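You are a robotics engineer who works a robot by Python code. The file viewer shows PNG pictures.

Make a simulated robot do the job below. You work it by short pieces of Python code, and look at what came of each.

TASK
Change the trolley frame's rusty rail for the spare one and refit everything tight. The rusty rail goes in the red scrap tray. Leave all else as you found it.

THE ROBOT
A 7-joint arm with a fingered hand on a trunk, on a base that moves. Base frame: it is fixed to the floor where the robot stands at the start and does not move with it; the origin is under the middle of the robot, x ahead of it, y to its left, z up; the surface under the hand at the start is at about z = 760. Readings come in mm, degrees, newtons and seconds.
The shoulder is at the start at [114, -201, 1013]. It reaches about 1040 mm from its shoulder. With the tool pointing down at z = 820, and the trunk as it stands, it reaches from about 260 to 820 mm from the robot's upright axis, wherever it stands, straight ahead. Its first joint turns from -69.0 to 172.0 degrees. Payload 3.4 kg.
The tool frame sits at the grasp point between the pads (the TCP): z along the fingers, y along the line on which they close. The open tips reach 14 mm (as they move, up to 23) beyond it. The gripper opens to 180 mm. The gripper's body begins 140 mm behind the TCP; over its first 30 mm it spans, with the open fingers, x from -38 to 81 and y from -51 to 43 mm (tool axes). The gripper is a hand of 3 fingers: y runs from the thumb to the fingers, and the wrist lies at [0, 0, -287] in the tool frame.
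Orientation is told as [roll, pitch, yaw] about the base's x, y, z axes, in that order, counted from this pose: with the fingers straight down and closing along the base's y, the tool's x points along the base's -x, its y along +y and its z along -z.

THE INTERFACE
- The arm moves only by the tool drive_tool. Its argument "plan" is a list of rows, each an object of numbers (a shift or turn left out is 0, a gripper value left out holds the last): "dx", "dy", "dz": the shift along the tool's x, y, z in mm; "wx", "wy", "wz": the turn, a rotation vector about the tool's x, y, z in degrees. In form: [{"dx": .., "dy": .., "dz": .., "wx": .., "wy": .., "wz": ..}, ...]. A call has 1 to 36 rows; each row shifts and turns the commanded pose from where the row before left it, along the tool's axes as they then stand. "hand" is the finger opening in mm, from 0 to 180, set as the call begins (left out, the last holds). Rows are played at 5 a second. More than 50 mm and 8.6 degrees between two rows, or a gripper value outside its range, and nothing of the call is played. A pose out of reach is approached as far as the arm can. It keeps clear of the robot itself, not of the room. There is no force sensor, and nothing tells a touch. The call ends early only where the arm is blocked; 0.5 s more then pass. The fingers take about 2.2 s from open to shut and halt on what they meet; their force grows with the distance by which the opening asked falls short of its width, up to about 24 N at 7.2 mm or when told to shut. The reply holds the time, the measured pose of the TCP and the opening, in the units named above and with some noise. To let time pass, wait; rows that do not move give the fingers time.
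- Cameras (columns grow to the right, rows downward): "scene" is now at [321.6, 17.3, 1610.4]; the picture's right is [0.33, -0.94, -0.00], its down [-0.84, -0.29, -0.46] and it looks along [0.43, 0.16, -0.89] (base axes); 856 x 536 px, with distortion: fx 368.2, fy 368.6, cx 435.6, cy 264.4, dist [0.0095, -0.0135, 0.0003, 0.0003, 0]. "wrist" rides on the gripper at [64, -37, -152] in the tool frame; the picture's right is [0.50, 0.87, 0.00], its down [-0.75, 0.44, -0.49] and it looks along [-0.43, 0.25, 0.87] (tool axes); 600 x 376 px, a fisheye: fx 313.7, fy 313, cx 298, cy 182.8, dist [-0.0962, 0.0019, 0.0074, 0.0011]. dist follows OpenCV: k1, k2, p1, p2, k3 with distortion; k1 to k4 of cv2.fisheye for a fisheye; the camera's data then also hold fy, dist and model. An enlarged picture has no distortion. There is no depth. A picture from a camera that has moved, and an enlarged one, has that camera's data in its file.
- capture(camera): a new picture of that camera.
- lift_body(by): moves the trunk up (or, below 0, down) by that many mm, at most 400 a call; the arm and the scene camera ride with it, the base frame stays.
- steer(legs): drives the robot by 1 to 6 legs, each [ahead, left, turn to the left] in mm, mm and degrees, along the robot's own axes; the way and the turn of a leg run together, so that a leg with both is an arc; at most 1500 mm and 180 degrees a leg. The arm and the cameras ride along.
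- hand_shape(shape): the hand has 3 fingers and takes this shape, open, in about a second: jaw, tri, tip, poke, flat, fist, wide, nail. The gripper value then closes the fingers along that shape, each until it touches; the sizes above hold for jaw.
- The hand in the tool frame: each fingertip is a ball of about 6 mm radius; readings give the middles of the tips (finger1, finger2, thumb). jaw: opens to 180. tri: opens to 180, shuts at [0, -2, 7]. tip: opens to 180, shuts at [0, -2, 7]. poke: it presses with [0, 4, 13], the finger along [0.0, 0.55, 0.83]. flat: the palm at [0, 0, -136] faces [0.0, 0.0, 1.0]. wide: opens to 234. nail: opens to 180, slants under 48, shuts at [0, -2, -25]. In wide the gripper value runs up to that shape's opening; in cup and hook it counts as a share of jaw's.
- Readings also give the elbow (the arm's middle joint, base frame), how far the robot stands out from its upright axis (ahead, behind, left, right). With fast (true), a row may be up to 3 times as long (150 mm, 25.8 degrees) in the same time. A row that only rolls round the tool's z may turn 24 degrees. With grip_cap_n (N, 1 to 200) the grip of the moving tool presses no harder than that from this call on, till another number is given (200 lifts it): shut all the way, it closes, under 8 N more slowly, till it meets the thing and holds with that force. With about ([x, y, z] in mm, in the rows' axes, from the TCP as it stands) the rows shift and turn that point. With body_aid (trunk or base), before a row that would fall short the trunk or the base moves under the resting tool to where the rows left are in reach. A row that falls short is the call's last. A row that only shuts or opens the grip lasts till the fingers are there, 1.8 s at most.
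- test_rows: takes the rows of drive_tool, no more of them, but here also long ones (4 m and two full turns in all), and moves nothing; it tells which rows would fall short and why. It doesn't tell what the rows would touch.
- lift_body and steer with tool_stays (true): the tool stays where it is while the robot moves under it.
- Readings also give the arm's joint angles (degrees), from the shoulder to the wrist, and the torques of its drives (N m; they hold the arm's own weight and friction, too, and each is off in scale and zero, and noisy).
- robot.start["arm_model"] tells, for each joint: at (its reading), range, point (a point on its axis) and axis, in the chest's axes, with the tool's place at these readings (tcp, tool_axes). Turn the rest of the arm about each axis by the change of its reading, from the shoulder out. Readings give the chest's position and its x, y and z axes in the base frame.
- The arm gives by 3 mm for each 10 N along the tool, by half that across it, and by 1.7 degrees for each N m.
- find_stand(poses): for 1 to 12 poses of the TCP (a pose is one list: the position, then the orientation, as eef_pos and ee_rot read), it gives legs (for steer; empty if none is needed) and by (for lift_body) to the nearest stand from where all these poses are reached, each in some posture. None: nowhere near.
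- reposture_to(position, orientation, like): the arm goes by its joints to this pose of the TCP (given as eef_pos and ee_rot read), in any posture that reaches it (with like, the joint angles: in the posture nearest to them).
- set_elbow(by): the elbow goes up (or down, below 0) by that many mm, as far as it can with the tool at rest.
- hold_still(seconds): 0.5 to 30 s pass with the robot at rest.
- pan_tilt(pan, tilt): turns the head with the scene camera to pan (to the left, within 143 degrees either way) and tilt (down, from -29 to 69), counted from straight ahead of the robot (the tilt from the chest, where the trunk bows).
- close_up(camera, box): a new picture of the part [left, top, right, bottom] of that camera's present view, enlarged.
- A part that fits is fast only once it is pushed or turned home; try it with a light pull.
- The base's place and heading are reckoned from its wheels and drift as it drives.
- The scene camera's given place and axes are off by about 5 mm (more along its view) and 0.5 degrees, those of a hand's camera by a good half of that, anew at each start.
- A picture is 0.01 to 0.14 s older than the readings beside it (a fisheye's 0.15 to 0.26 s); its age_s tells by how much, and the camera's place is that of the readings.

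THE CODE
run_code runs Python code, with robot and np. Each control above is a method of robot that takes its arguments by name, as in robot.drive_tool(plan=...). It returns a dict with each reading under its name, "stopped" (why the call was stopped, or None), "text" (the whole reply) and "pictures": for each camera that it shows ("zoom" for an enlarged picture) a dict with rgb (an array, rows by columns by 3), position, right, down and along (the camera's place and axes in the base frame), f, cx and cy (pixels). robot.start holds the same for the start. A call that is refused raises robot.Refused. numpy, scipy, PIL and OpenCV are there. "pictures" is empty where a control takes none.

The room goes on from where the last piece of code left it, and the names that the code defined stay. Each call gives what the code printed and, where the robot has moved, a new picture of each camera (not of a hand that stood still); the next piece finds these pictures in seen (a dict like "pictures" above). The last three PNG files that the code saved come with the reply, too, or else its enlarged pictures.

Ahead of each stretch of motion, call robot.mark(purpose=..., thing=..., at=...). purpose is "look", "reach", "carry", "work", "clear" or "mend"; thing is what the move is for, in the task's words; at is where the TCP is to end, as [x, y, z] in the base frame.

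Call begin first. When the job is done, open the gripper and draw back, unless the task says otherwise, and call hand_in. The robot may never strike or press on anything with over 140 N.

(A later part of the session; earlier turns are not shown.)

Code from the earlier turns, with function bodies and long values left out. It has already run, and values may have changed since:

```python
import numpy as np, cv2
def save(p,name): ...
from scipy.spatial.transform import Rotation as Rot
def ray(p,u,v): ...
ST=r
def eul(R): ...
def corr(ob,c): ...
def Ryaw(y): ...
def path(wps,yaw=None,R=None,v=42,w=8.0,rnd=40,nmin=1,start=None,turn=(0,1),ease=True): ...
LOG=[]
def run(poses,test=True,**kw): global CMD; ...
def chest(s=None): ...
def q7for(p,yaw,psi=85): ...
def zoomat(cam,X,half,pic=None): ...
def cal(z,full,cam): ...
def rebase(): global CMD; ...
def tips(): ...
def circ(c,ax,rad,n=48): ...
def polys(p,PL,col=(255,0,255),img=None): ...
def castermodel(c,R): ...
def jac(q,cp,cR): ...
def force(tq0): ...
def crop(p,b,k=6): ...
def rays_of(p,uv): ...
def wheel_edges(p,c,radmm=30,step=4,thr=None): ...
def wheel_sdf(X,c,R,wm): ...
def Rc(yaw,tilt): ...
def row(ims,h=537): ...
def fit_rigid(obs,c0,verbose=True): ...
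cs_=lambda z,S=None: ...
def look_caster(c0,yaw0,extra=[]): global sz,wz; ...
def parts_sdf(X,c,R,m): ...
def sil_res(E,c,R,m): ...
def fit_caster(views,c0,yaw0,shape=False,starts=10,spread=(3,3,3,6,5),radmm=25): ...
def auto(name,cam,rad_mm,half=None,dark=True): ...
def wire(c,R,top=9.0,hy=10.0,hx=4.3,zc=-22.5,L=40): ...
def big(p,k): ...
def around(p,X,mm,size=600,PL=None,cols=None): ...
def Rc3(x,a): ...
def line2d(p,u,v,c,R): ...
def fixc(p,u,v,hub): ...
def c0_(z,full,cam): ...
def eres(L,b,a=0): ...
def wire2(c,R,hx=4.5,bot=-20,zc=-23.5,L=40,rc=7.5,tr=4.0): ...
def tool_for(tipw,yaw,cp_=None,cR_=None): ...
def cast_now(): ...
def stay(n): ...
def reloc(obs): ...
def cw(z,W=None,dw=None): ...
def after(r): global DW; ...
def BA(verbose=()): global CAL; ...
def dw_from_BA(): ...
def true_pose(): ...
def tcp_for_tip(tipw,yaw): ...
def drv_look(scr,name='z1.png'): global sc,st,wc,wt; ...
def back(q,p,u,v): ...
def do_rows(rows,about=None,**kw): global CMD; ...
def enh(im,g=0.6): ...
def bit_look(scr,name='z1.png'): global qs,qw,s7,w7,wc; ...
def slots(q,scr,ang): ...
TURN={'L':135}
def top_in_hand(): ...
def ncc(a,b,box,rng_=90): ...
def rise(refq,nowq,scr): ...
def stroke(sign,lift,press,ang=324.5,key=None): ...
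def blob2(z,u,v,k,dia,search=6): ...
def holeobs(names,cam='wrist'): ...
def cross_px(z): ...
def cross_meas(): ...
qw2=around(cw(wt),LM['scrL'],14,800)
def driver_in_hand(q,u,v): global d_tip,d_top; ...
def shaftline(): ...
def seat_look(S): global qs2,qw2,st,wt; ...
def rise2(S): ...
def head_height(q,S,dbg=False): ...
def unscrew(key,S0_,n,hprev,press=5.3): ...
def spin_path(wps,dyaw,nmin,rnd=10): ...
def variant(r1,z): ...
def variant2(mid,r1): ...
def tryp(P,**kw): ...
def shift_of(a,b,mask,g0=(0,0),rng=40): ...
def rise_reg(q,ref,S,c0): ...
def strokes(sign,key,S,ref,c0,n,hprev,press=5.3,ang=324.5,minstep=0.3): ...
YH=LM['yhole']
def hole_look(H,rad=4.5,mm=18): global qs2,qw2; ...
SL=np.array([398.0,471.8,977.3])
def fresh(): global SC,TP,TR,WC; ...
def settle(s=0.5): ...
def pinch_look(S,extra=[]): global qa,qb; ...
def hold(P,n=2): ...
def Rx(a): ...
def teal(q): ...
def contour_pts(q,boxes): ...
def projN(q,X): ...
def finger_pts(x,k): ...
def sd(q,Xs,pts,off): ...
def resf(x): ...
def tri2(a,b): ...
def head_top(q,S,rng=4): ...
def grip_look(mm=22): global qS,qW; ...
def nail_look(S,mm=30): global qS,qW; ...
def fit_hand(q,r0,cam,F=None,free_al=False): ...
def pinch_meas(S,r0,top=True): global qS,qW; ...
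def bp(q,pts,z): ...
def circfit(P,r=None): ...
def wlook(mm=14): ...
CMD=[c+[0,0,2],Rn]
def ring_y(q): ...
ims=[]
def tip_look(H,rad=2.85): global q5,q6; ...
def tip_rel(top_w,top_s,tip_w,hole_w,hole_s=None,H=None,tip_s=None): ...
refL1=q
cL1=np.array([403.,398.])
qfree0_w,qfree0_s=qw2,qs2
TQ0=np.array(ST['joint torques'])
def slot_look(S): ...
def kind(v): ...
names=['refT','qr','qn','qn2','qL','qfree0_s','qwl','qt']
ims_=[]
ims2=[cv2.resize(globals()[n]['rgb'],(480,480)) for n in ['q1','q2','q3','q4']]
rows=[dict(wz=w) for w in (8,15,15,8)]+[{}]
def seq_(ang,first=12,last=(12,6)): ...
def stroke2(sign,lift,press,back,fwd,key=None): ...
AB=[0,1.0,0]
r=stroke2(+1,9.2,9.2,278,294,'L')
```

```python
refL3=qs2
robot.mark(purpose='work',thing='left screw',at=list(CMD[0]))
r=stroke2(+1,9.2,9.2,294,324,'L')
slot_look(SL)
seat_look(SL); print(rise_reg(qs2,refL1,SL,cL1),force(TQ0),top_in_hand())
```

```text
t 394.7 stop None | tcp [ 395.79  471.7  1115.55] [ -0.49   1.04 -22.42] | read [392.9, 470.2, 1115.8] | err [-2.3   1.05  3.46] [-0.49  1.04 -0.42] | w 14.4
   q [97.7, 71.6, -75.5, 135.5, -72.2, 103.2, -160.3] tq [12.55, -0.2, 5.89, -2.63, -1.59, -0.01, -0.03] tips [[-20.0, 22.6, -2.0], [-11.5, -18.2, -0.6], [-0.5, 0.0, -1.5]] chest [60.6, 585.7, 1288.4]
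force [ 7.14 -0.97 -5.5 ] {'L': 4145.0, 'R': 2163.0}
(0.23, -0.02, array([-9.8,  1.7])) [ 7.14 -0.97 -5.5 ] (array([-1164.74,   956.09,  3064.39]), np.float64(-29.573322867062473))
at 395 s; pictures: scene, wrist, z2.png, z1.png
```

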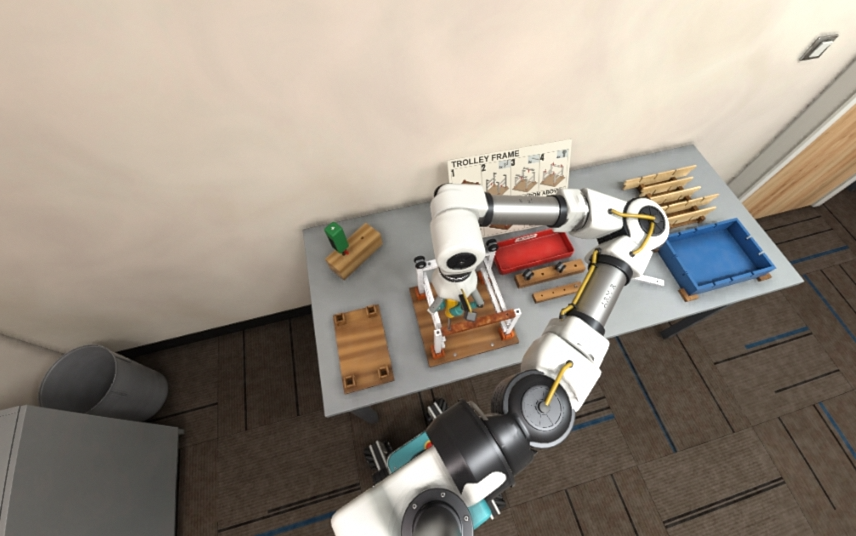

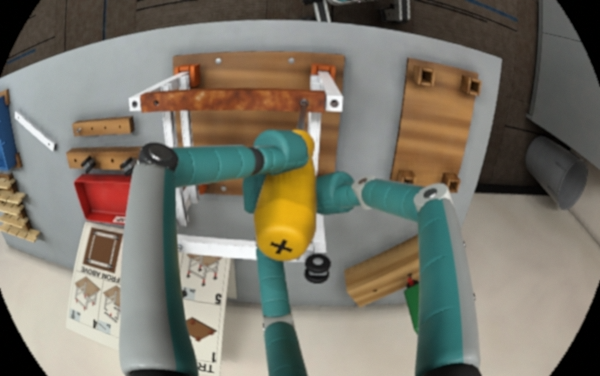

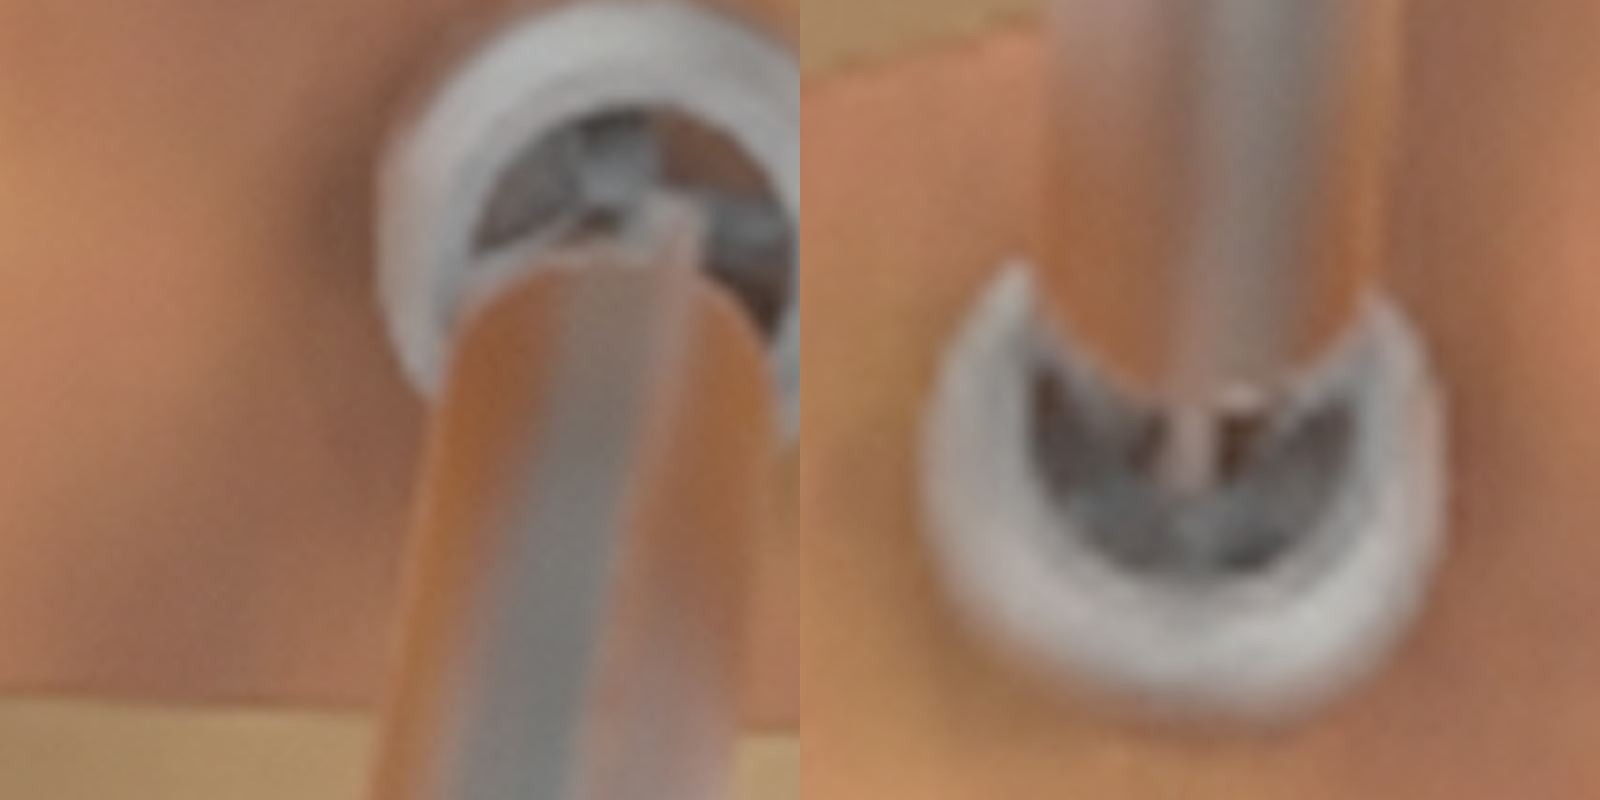

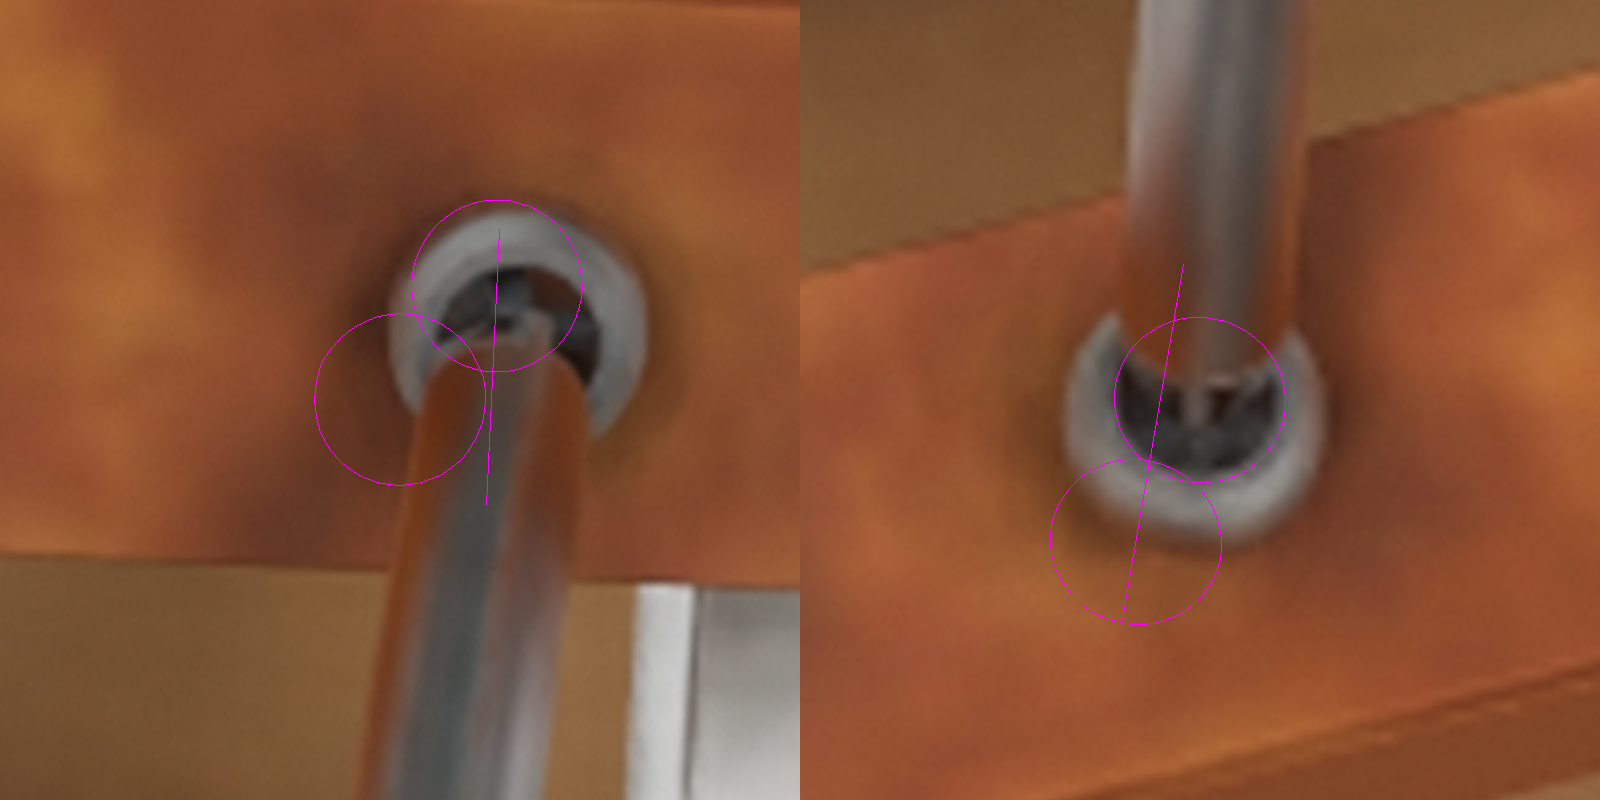

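```python
X=TP+TR@[-8,4,-15]
qa=around(cw(zoomat('wrist',X,120)),X,50,900); qb=around(cs_(zoomat('scene',X,36)),X,60,900)
save(np.hstack([qa['rgb'],enh(qb['rgb'],.8)]),'z1.png')
print(ST['text'])
```

```text
time: 394.7
eef_pos: [392.9, 470.2, 1115.8]
ee_rot: [-0.5, 1.1, -22.4]
gripper_width: 14.4
shape: jaw
fingertips: [[-20.0, 22.6, -2.0], [-11.5, -18.2, -0.6], [-0.5, 0.0, -1.5]]
joint angles: [97.7, 71.6, -75.5, 135.5, -72.2, 103.2, -160.3]
joint torques: [12.55, -0.2, 5.89, -2.63, -1.59, -0.01, -0.03]
elbow: [412.8, 132.4, 1315.4]
joints allow a turn about the tool's z of: [330.0, -10.0]
trunk travel left (down, up): [-395.0, 147.0]
robot x, y, heading: [52.2, 587.9, 20.6]
stands out: [392.0, 291.0, 263.0, 634.0]
chest position: [60.6, 585.7, 1288.4]
chest axes: [[0.9343, 0.356, -0.0173], [-0.3559, 0.9345, 0.0042], [0.0177, 0.0023, 0.9998]]
head pan, tilt: [-32.1, 62.0]
at 395 s; pictures: z1.png
```

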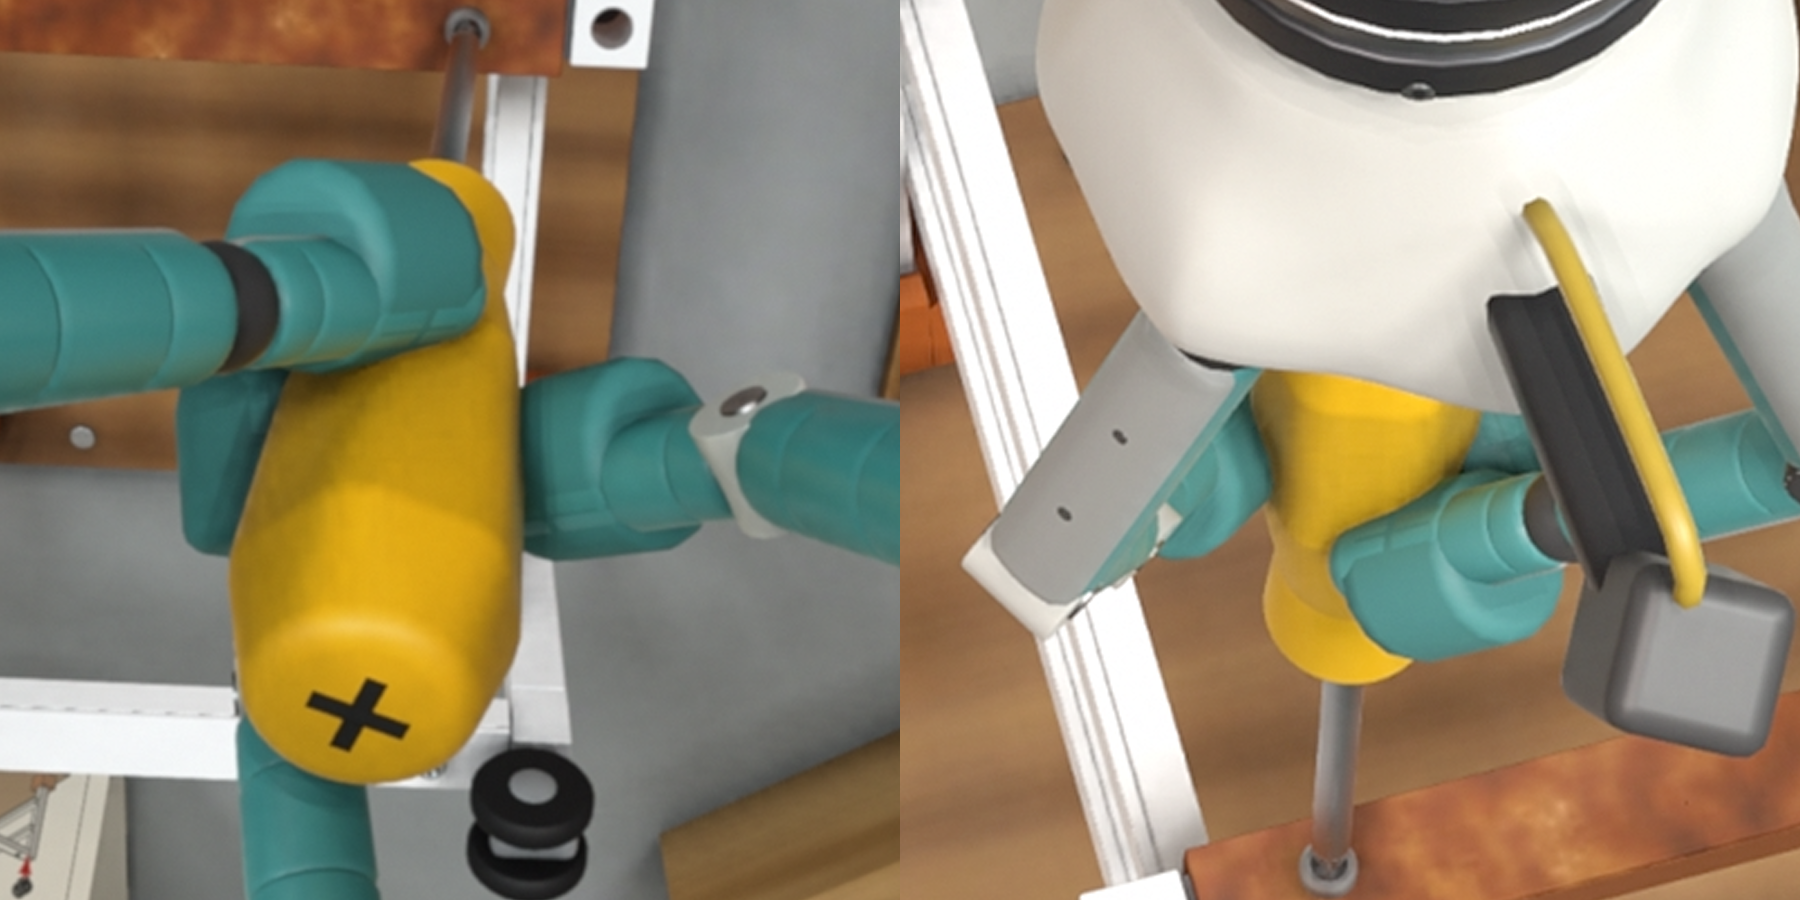

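```python
def force_at(tq0,pt):
    J=jac(ST['joint angles'],*chest()); w=np.array([.3,.3,.6,.6,2,2,2]); rr=pt-TP
    Jv=J[:3]+np.cross(J[3:].T,rr/1000.).T
    s=np.linalg.lstsq(Jv.T*w[:,None],(np.array(ST['joint torques'])-tq0)*w,rcond=None); return s[0],s[1]
print(force_at(TQ0,SL))
d_top=np.array([-24.,5,-50]); print(top_in_hand()); print(TR.T@(SL-[0,0,2.5]-TP))
```

```text
(array([ 5.  , -0.64, -5.04]), array([0.41]))
(array([-24.29,   2.85, -43.38]), np.float64(-5.372474555782363))
[ -4.57   2.14 140.68]
at 395 s; pictures: 1244_zoom.png
```

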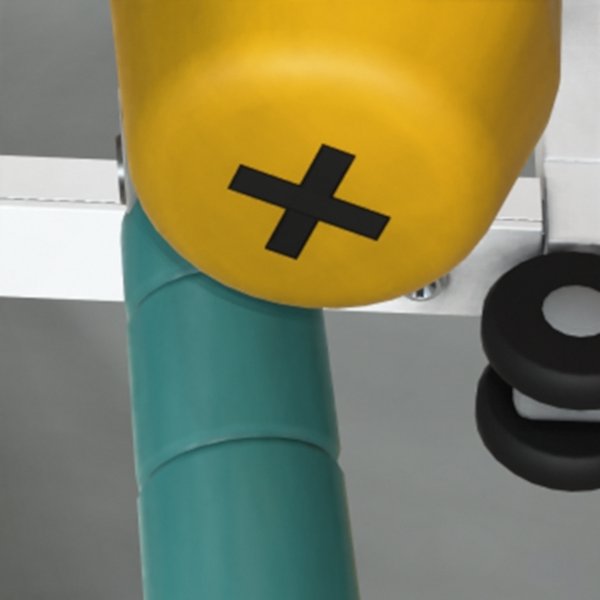

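```python
def grip_look():
    X=TP+TR@[-8,4,-15]
    qa=around(cw(zoomat('wrist',X,120)),X,50,900); qb=around(cs_(zoomat('scene',X,36)),X,60,900)
    save(np.hstack([qa['rgb'],enh(qb['rgb'],.8)]),'z1.png')
G=CMD[0]+[-5.0,1.5,0.5]
robot.mark(purpose='mend',thing='yellow screwdriver',at=list(G))
r=run(hold(path([G],v=2.5),1))
print(force_at(TQ0,SL)); grip_look()
```

```text
t 396.3 stop None | tcp [ 393.58  471.72 1114.35] [  0.1    0.28 -22.47] | read [390.5, 470.9, 1115.2] | err [ 0.49 -0.43  1.77] [ 0.1   0.28 -0.47] | w 9.2
   q [98.4, 71.7, -76.2, 136.9, -72.7, 102.4, -159.3] tq [11.9, -0.82, 4.48, -0.91, 0.37, -0.03, -0.14] tips [[16.3, 12.1, 9.6], [-13.1, -1.7, 7.4], [0.3, -9.5, 7.1]] chest [60.8, 585.7, 1291.7]
(array([ 0.15, -0.33, -6.19]), array([0.36]))
at 396 s; pictures: scene, wrist, z1.png
```

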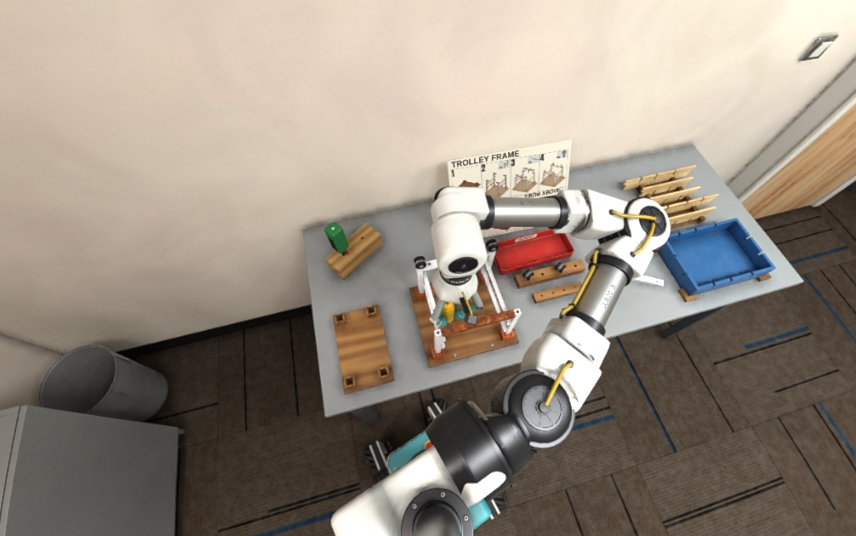

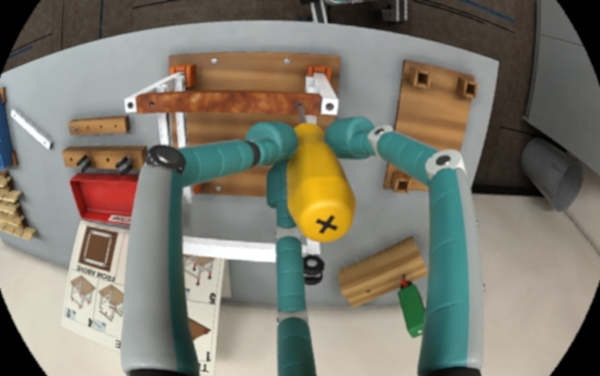

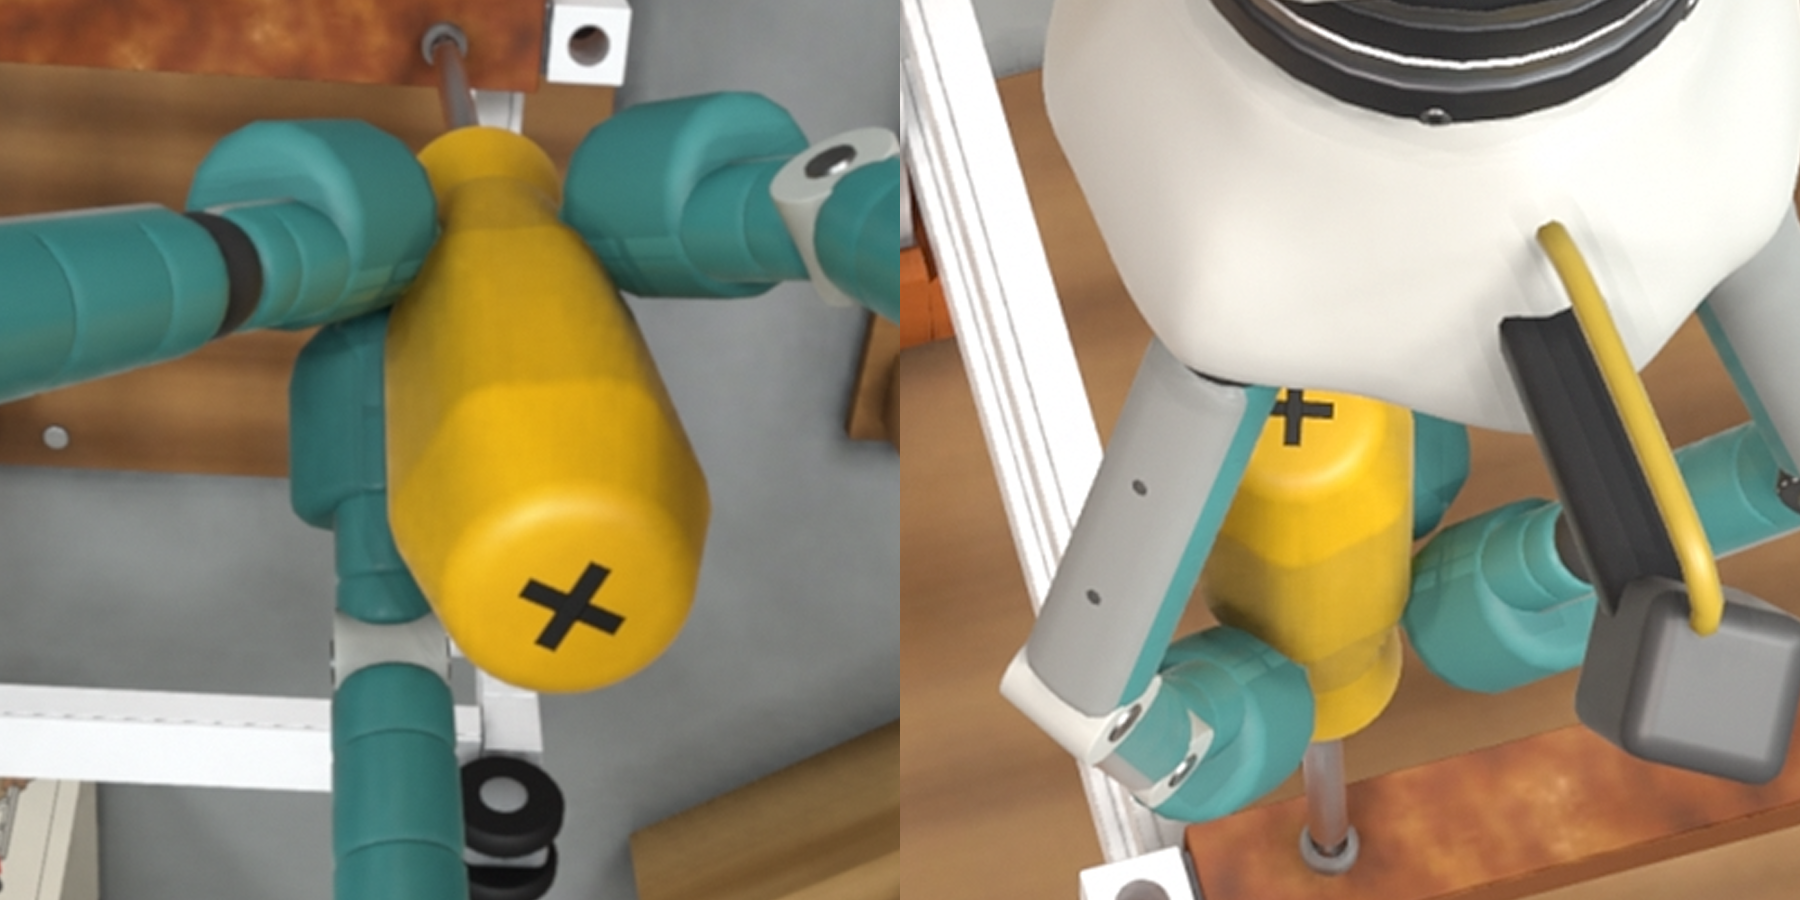

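```python
c=robot.capture(camera='wrist'); print(c['text'][:600])
WC=c['pictures']['wrist']; SC=robot.capture(camera='scene')['pictures']['scene']
d_top=np.array([-4.,13,-50]); print(top_in_hand()); print(TR.T@(SL-[0,0,2.5]-TP))
slot_look(SL); grip_look()
```

```text
taken
(array([  1.04,  11.2 , -49.2 ]), np.float64(-3.08025724007051))
[ -4.74   1.51 139.54]
at 396 s; pictures: z2.png, z1.png
```

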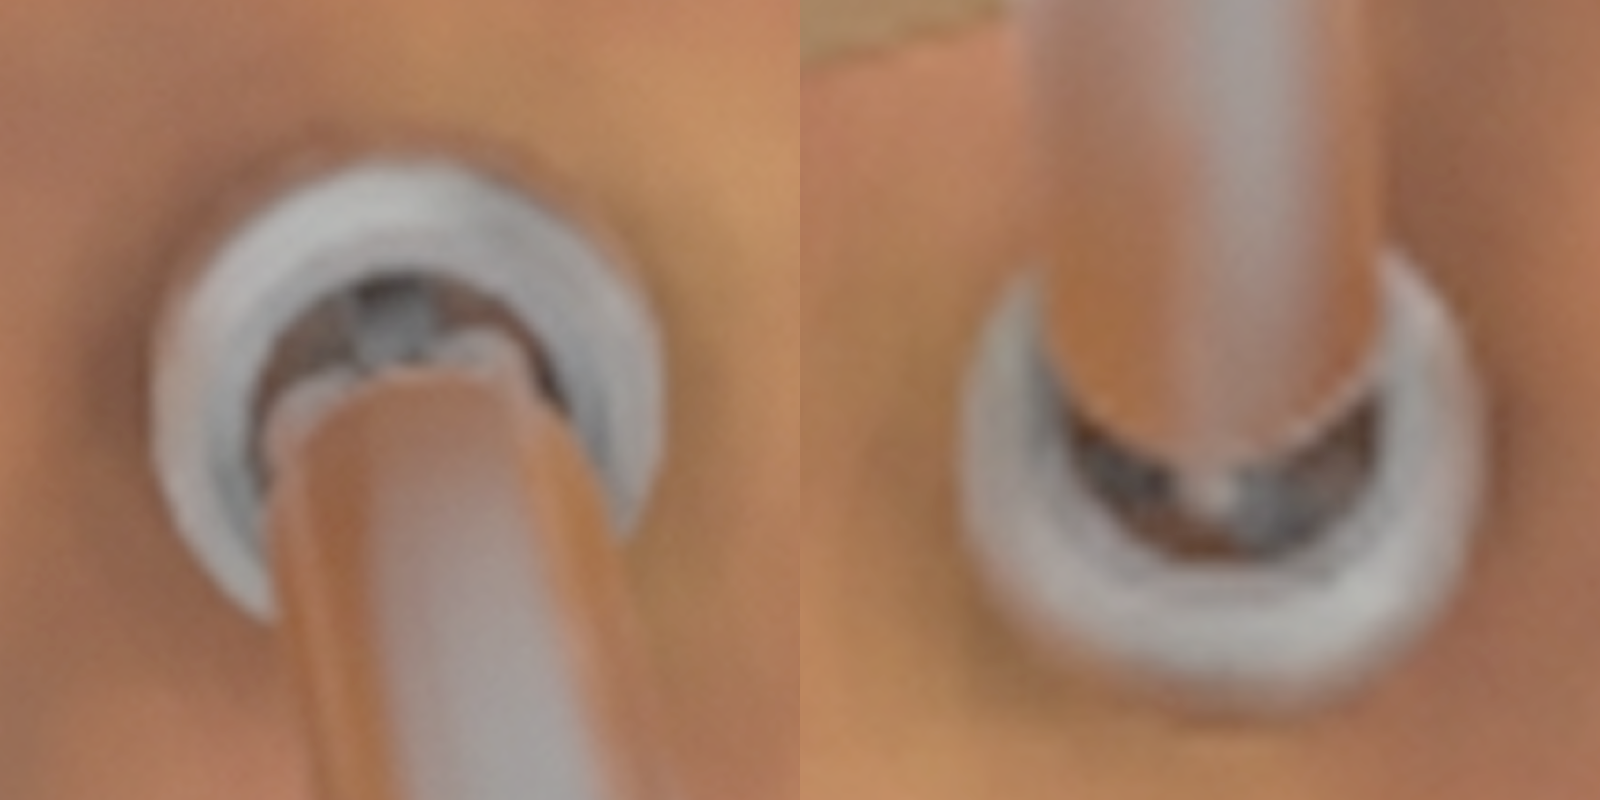

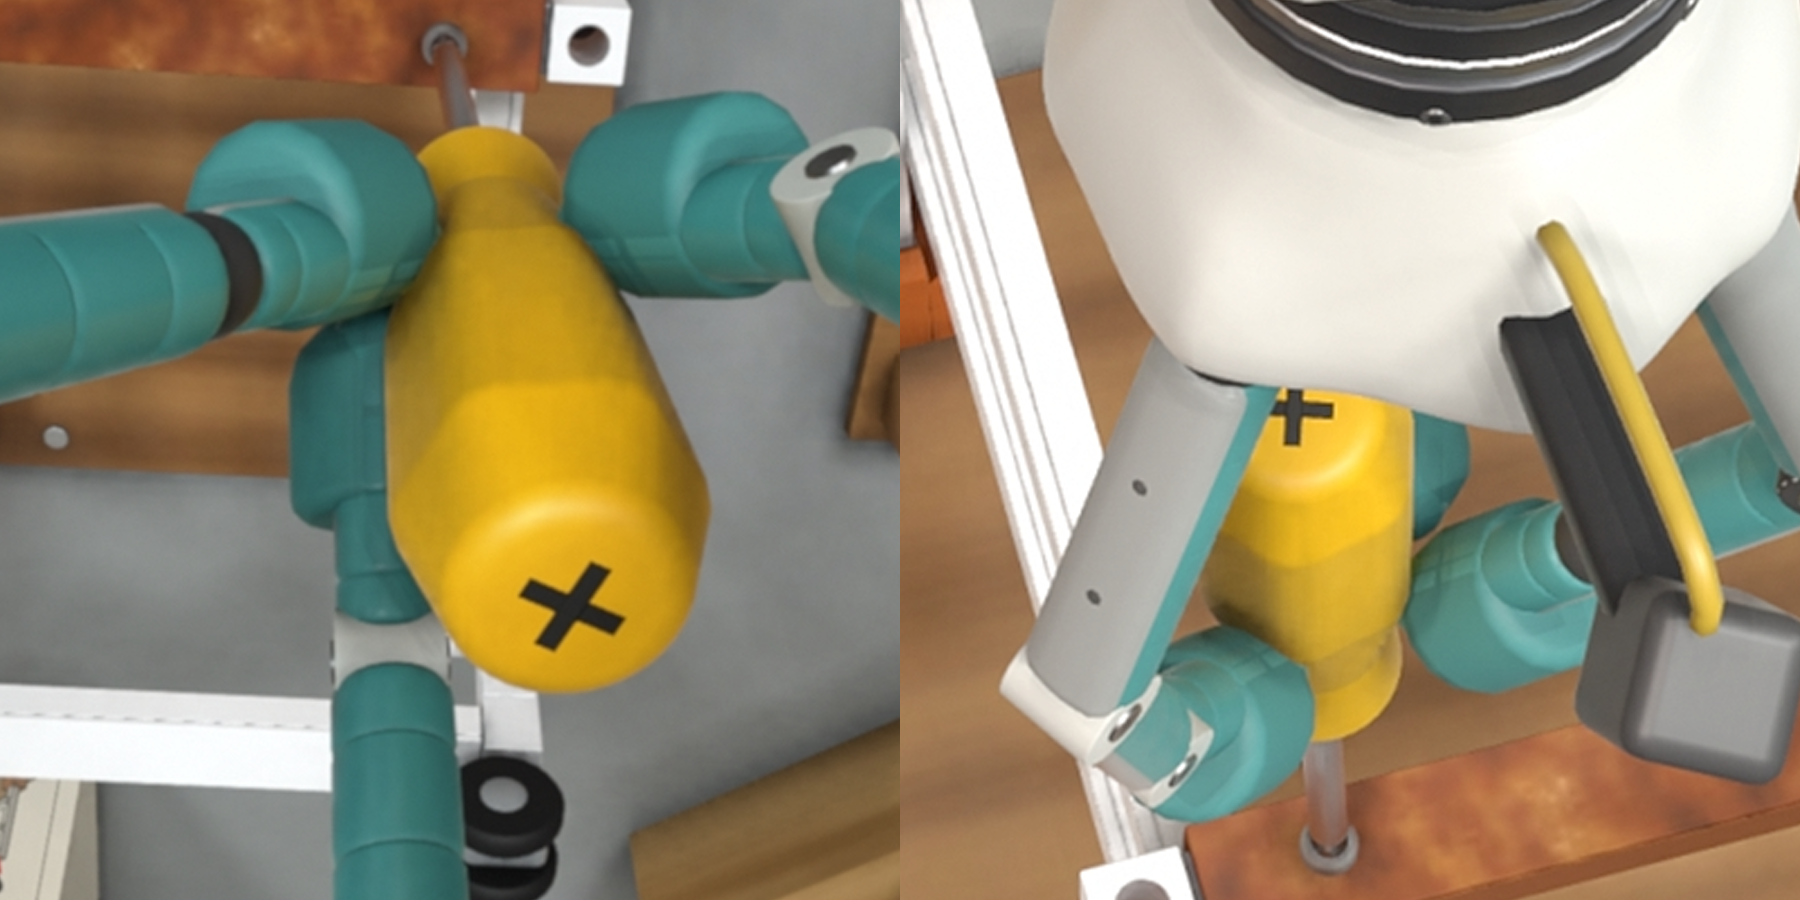

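```python
qnow=rise2(SL); print(rise_reg(qnow,refL1,SL,cL1),rise_reg(qnow,refL3,SL,np.array([404,385.])),rise_reg(refL3,refL1,SL,cL1))
save(np.hstack([enh(q['rgb'][150:650,150:650],.7) for q in (refL1,refL3,qnow)]),'z1.png')
```

```text
(0.2, 0.16, array([ 0.8, -7.1])) (-0.52, 0.46, array([-6. , -2.7])) (0.91, -0.11, array([ 0.9, -1.6]))
at 396 s; pictures: z1.png
```

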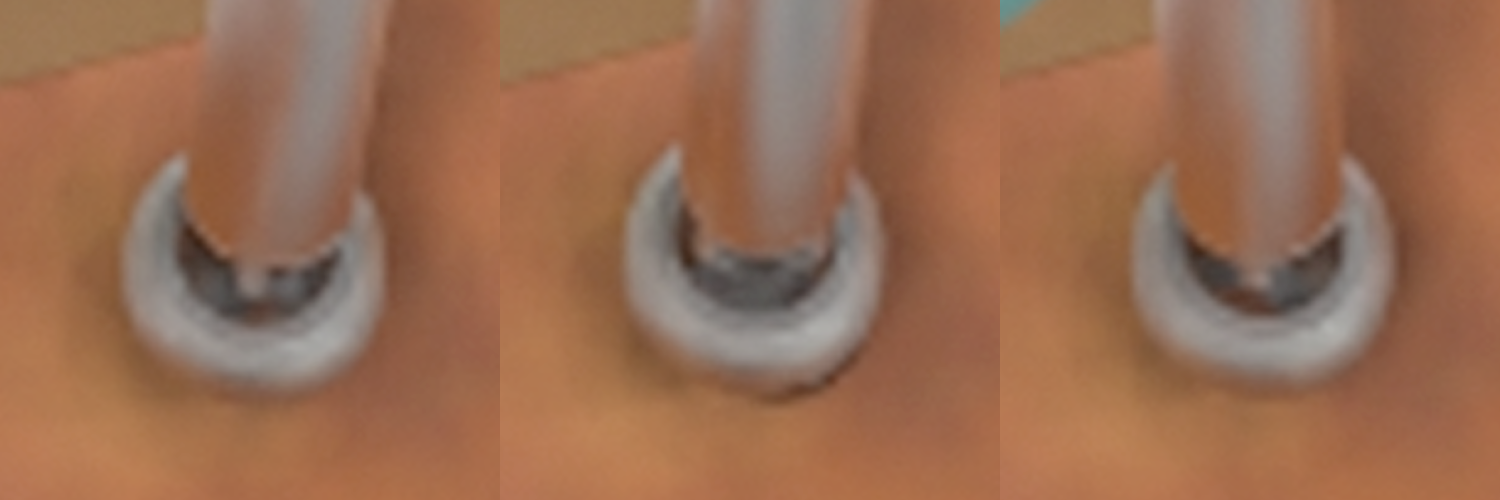

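```python
G=CMD[0]+[0,0,16]
robot.mark(purpose='clear',thing='left screw',at=list(G))
r=run(hold(path([G],v=6),1))
d_top=np.array([1,11.,-49.5]); print(top_in_hand()); d_tip=np.array([-4,1.5,141.])
seat_look(SL); print(rise_reg(qs2,qfree0_s,SL,cL1),force_at(TQ0,SL))
a=np.hstack([qw2['rgb'],qs2['rgb']]); grip_look(); save(a,'z2.png')
```

```text
t 397.5 stop None | tcp [ 392.39  471.26 1128.38] [ -0.02   0.28 -22.05] | read [390.0, 471.1, 1130.3] | err [-0.7  -0.89 -0.21] [-0.02  0.28 -0.05] | w 9.3
   q [99.7, 70.9, -75.1, 136.1, -70.7, 103.9, -159.1] tq [13.69, -1.92, 6.05, -2.71, 1.02, -0.07, -0.02] tips [[17.2, 10.4, 9.8], [-13.9, 1.7, 8.0], [0.3, -9.5, 7.1]] chest [61.8, 583.6, 1292.5]
(array([ -1.19,  18.5 , -43.77]), np.float64(-21.97250404471983))
(-0.55, -0.29, array([8.5, 0.3])) (array([-0.11, -0.21,  2.49]), array([0.29]))
at 397 s; pictures: scene, wrist, z1.png, z2.png
```

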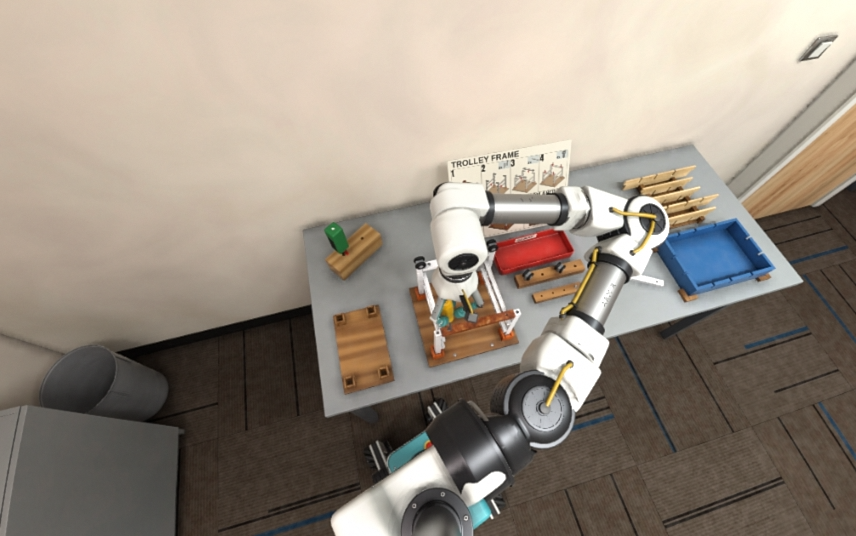

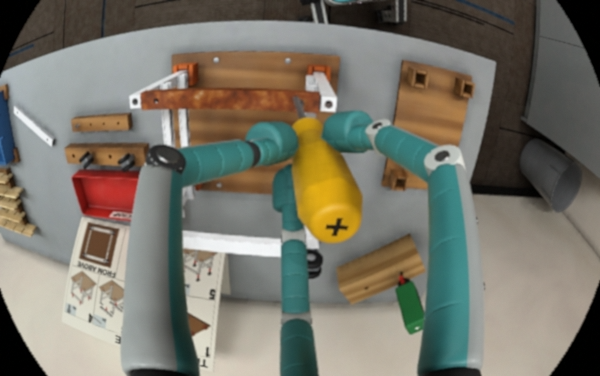

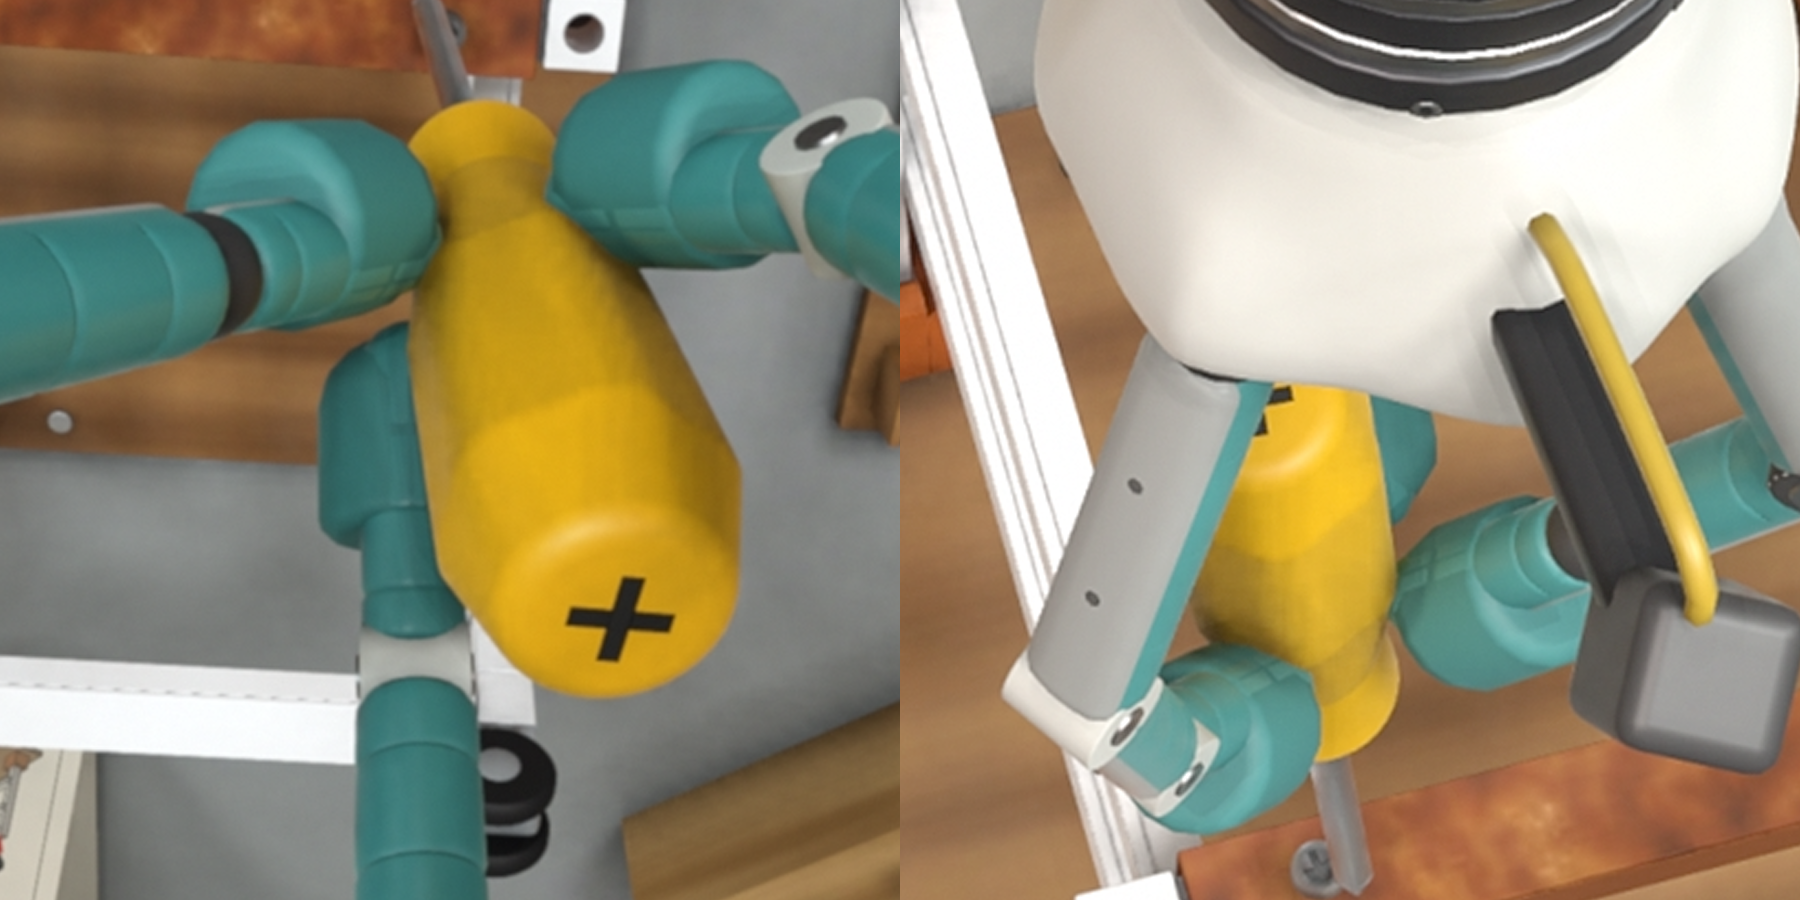

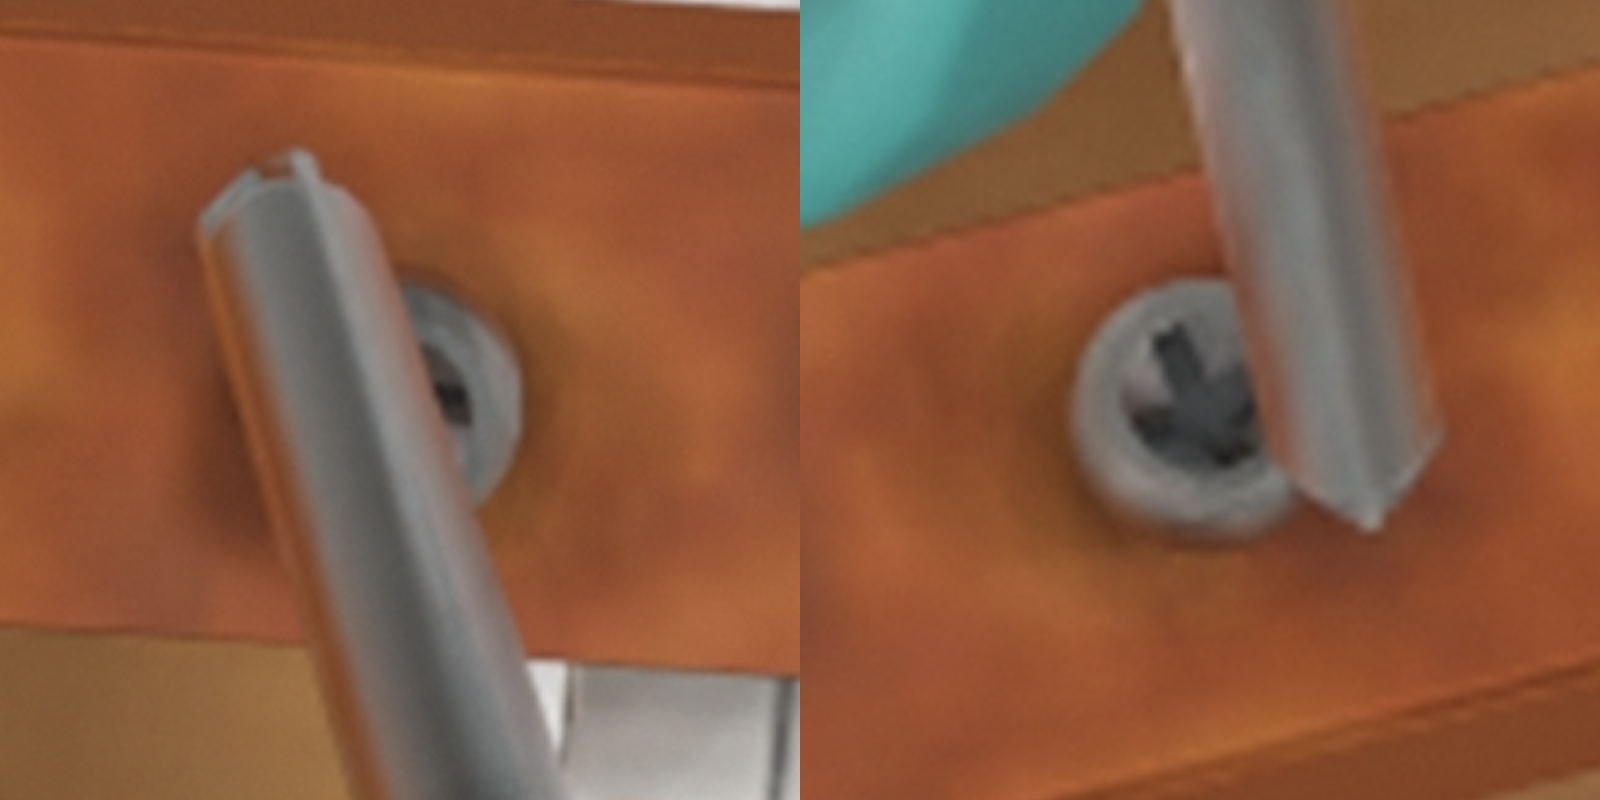

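```python
E=tri2(ray(qw2,290,262),ray(qs2,552,425)); print(E, TR.T@(E[0]-TP))
qa=around(cw(zoomat('wrist',TP+TR@[-1,19,-48],60)),TP+TR@[-1,19,-48],25,800)
d_top=np.array([-1,19,-48.]); o_,cen,rms,ang=cross_meas(); e=TR.T@(E[0]-TP)
for h in np.arange(98,112,2.):
    t=o_+np.r_[cen,1]*h; print(t,np.linalg.norm(t-e))
```

```text
(array([392.12, 467.48, 987.59]), [np.float64(0.8851157909376663), np.float64(0.8851157909377124)]) [ -1.86  -3.57 140.79]
[  5.93  12.22 -55.9 ] 197.47042948806777
[  4.75  13.25 -53.9 ] 195.52157791892643
[  3.58  14.29 -51.9 ] 193.58645882039954
[  2.4   15.33 -49.9 ] 191.6654881358358
[  1.23  16.36 -47.9 ] 189.75909554770942
[  0.05  17.4  -45.9 ] 187.8677248513745
[ -1.12  18.44 -43.9 ] 185.9918343250298
at 397 s; pictures: 1270_zoom.png, 1271_zoom.png
```

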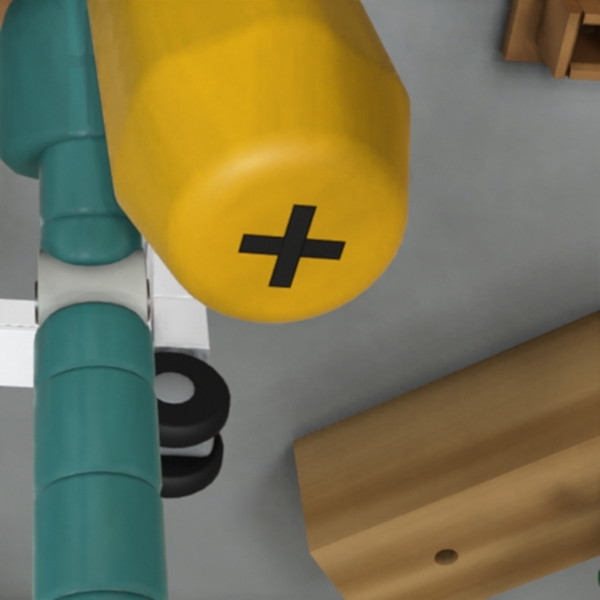

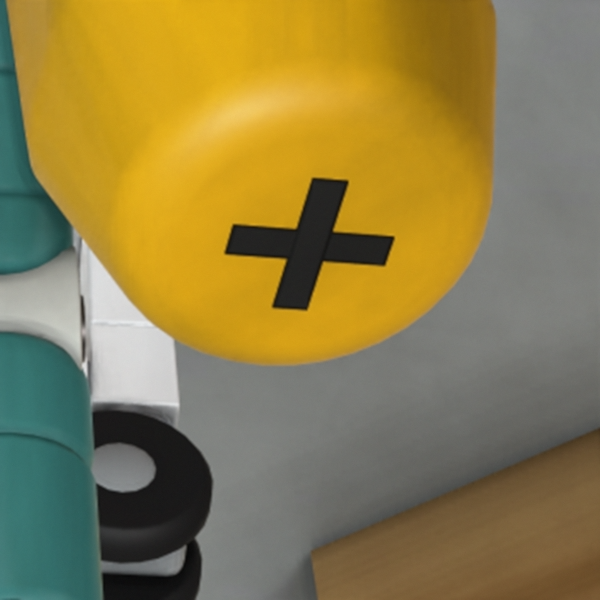

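```python
d_top=np.array([0.7,16.8,-47.]); o,d=ray(qw2,290,262); o_,d_=TR.T@(o-TP),TR.T@d; e=o_+d_*(134.3-o_[2])/d_[2]; d_tip=d_top+(e-d_top)*191/182.4; print(d_tip)
def upright(yaw,ax):
    ax=ax/np.linalg.norm(ax); c=np.cross(ax,[0,0,1.]); a=np.arcsin(np.linalg.norm(c))
    return Ryaw(yaw)@Rot.from_rotvec(c/np.linalg.norm(c)*a).as_matrix()
Rn=upright(252,d_tip-d_top); print(Rn@(d_tip-d_top),YH)
Hh=YH+[0,0,18]-Rn@d_tip+[1.5,2.5,0]
P1=hold(path([CMD[0]+[10,0,40],[605,425,1172],[690,528,1168],[Hh[0]-25,Hh[1]-35,1090],Hh+[0,0,30],Hh],R=Rn,v=45,w=8,rnd=[20,50,50,50,20],turn=(0.05,0.85)),2)
print(len(P1),Hh,tryp(P1[:36]))
```

```text
[  0.14  -6.04 142.85]
[  -0.     -0.   -191.22] [815.76 681.75 827.34]
19 [806.56 687.14 987.89] every row is in reach
fingertips at the last pose, as now bent (base frame): [[820.0, 698.0, 979.0], [803.0, 671.0, 980.0], [797.0, 688.0, 980.0]]
at 397 s; pictures: scene, wrist
```

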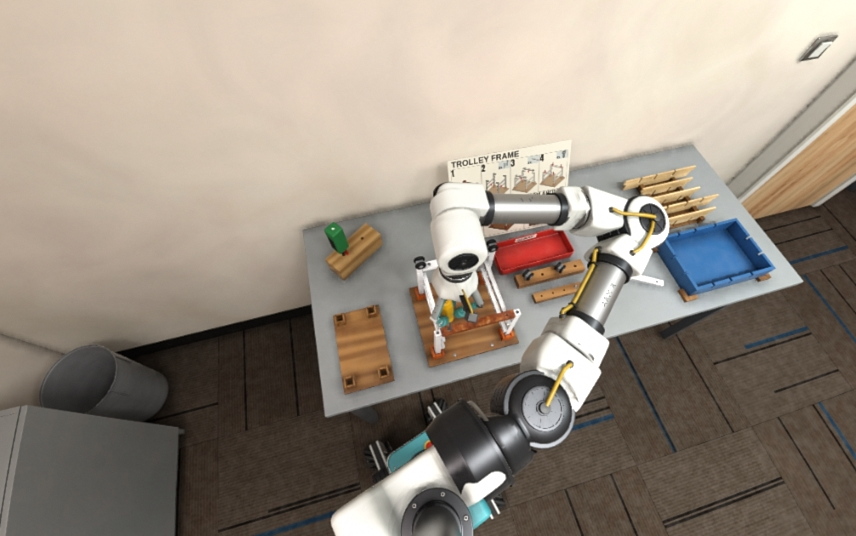

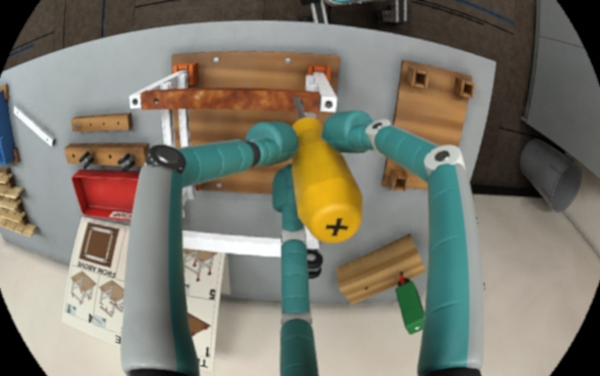

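```python
Rn=upright(265,d_tip-d_top)
Hh=YH+[0,0,18]-Rn@d_tip+[1.5,2.5,0]
P1=hold(path([CMD[0]+[10,0,40],[605,425,1172],[690,528,1168],[Hh[0]-25,Hh[1]-35,1090],Hh+[0,0,30],Hh],R=Rn,v=45,w=8,rnd=[20,50,50,50,20],turn=(0.05,0.85)),2)
robot.mark(purpose='carry',thing='yellow screwdriver back to its stand',at=list(Hh))
r=run(P1)
print(top_in_hand()); hole_look(YH)
```

```text
t 401.5 stop None | tcp [808.2  683.91 986.56] [  6.73   0.2  -95.23] | read [805.8, 682.8, 986.8] | err [ 2.01 -0.75 -1.33] [-0.13  0.03 -0.24] | w 9.5
   q [88.3, 24.5, -84.7, 47.8, -99.8, 86.8, -130.7] tq [29.57, 0.89, 6.76, 1.38, 0.78, -0.34, -0.05] tips [[17.4, 8.7, 7.7], [-15.0, 3.5, 8.2], [0.3, -9.5, 7.1]] chest [64.7, 587.2, 1288.2]
(array([ -3.06,  22.34, -41.55]), np.float64(-25.033390276834627))
tip [818.95 683.55 843.99]
at 401 s; pictures: scene, wrist, z1.png
```

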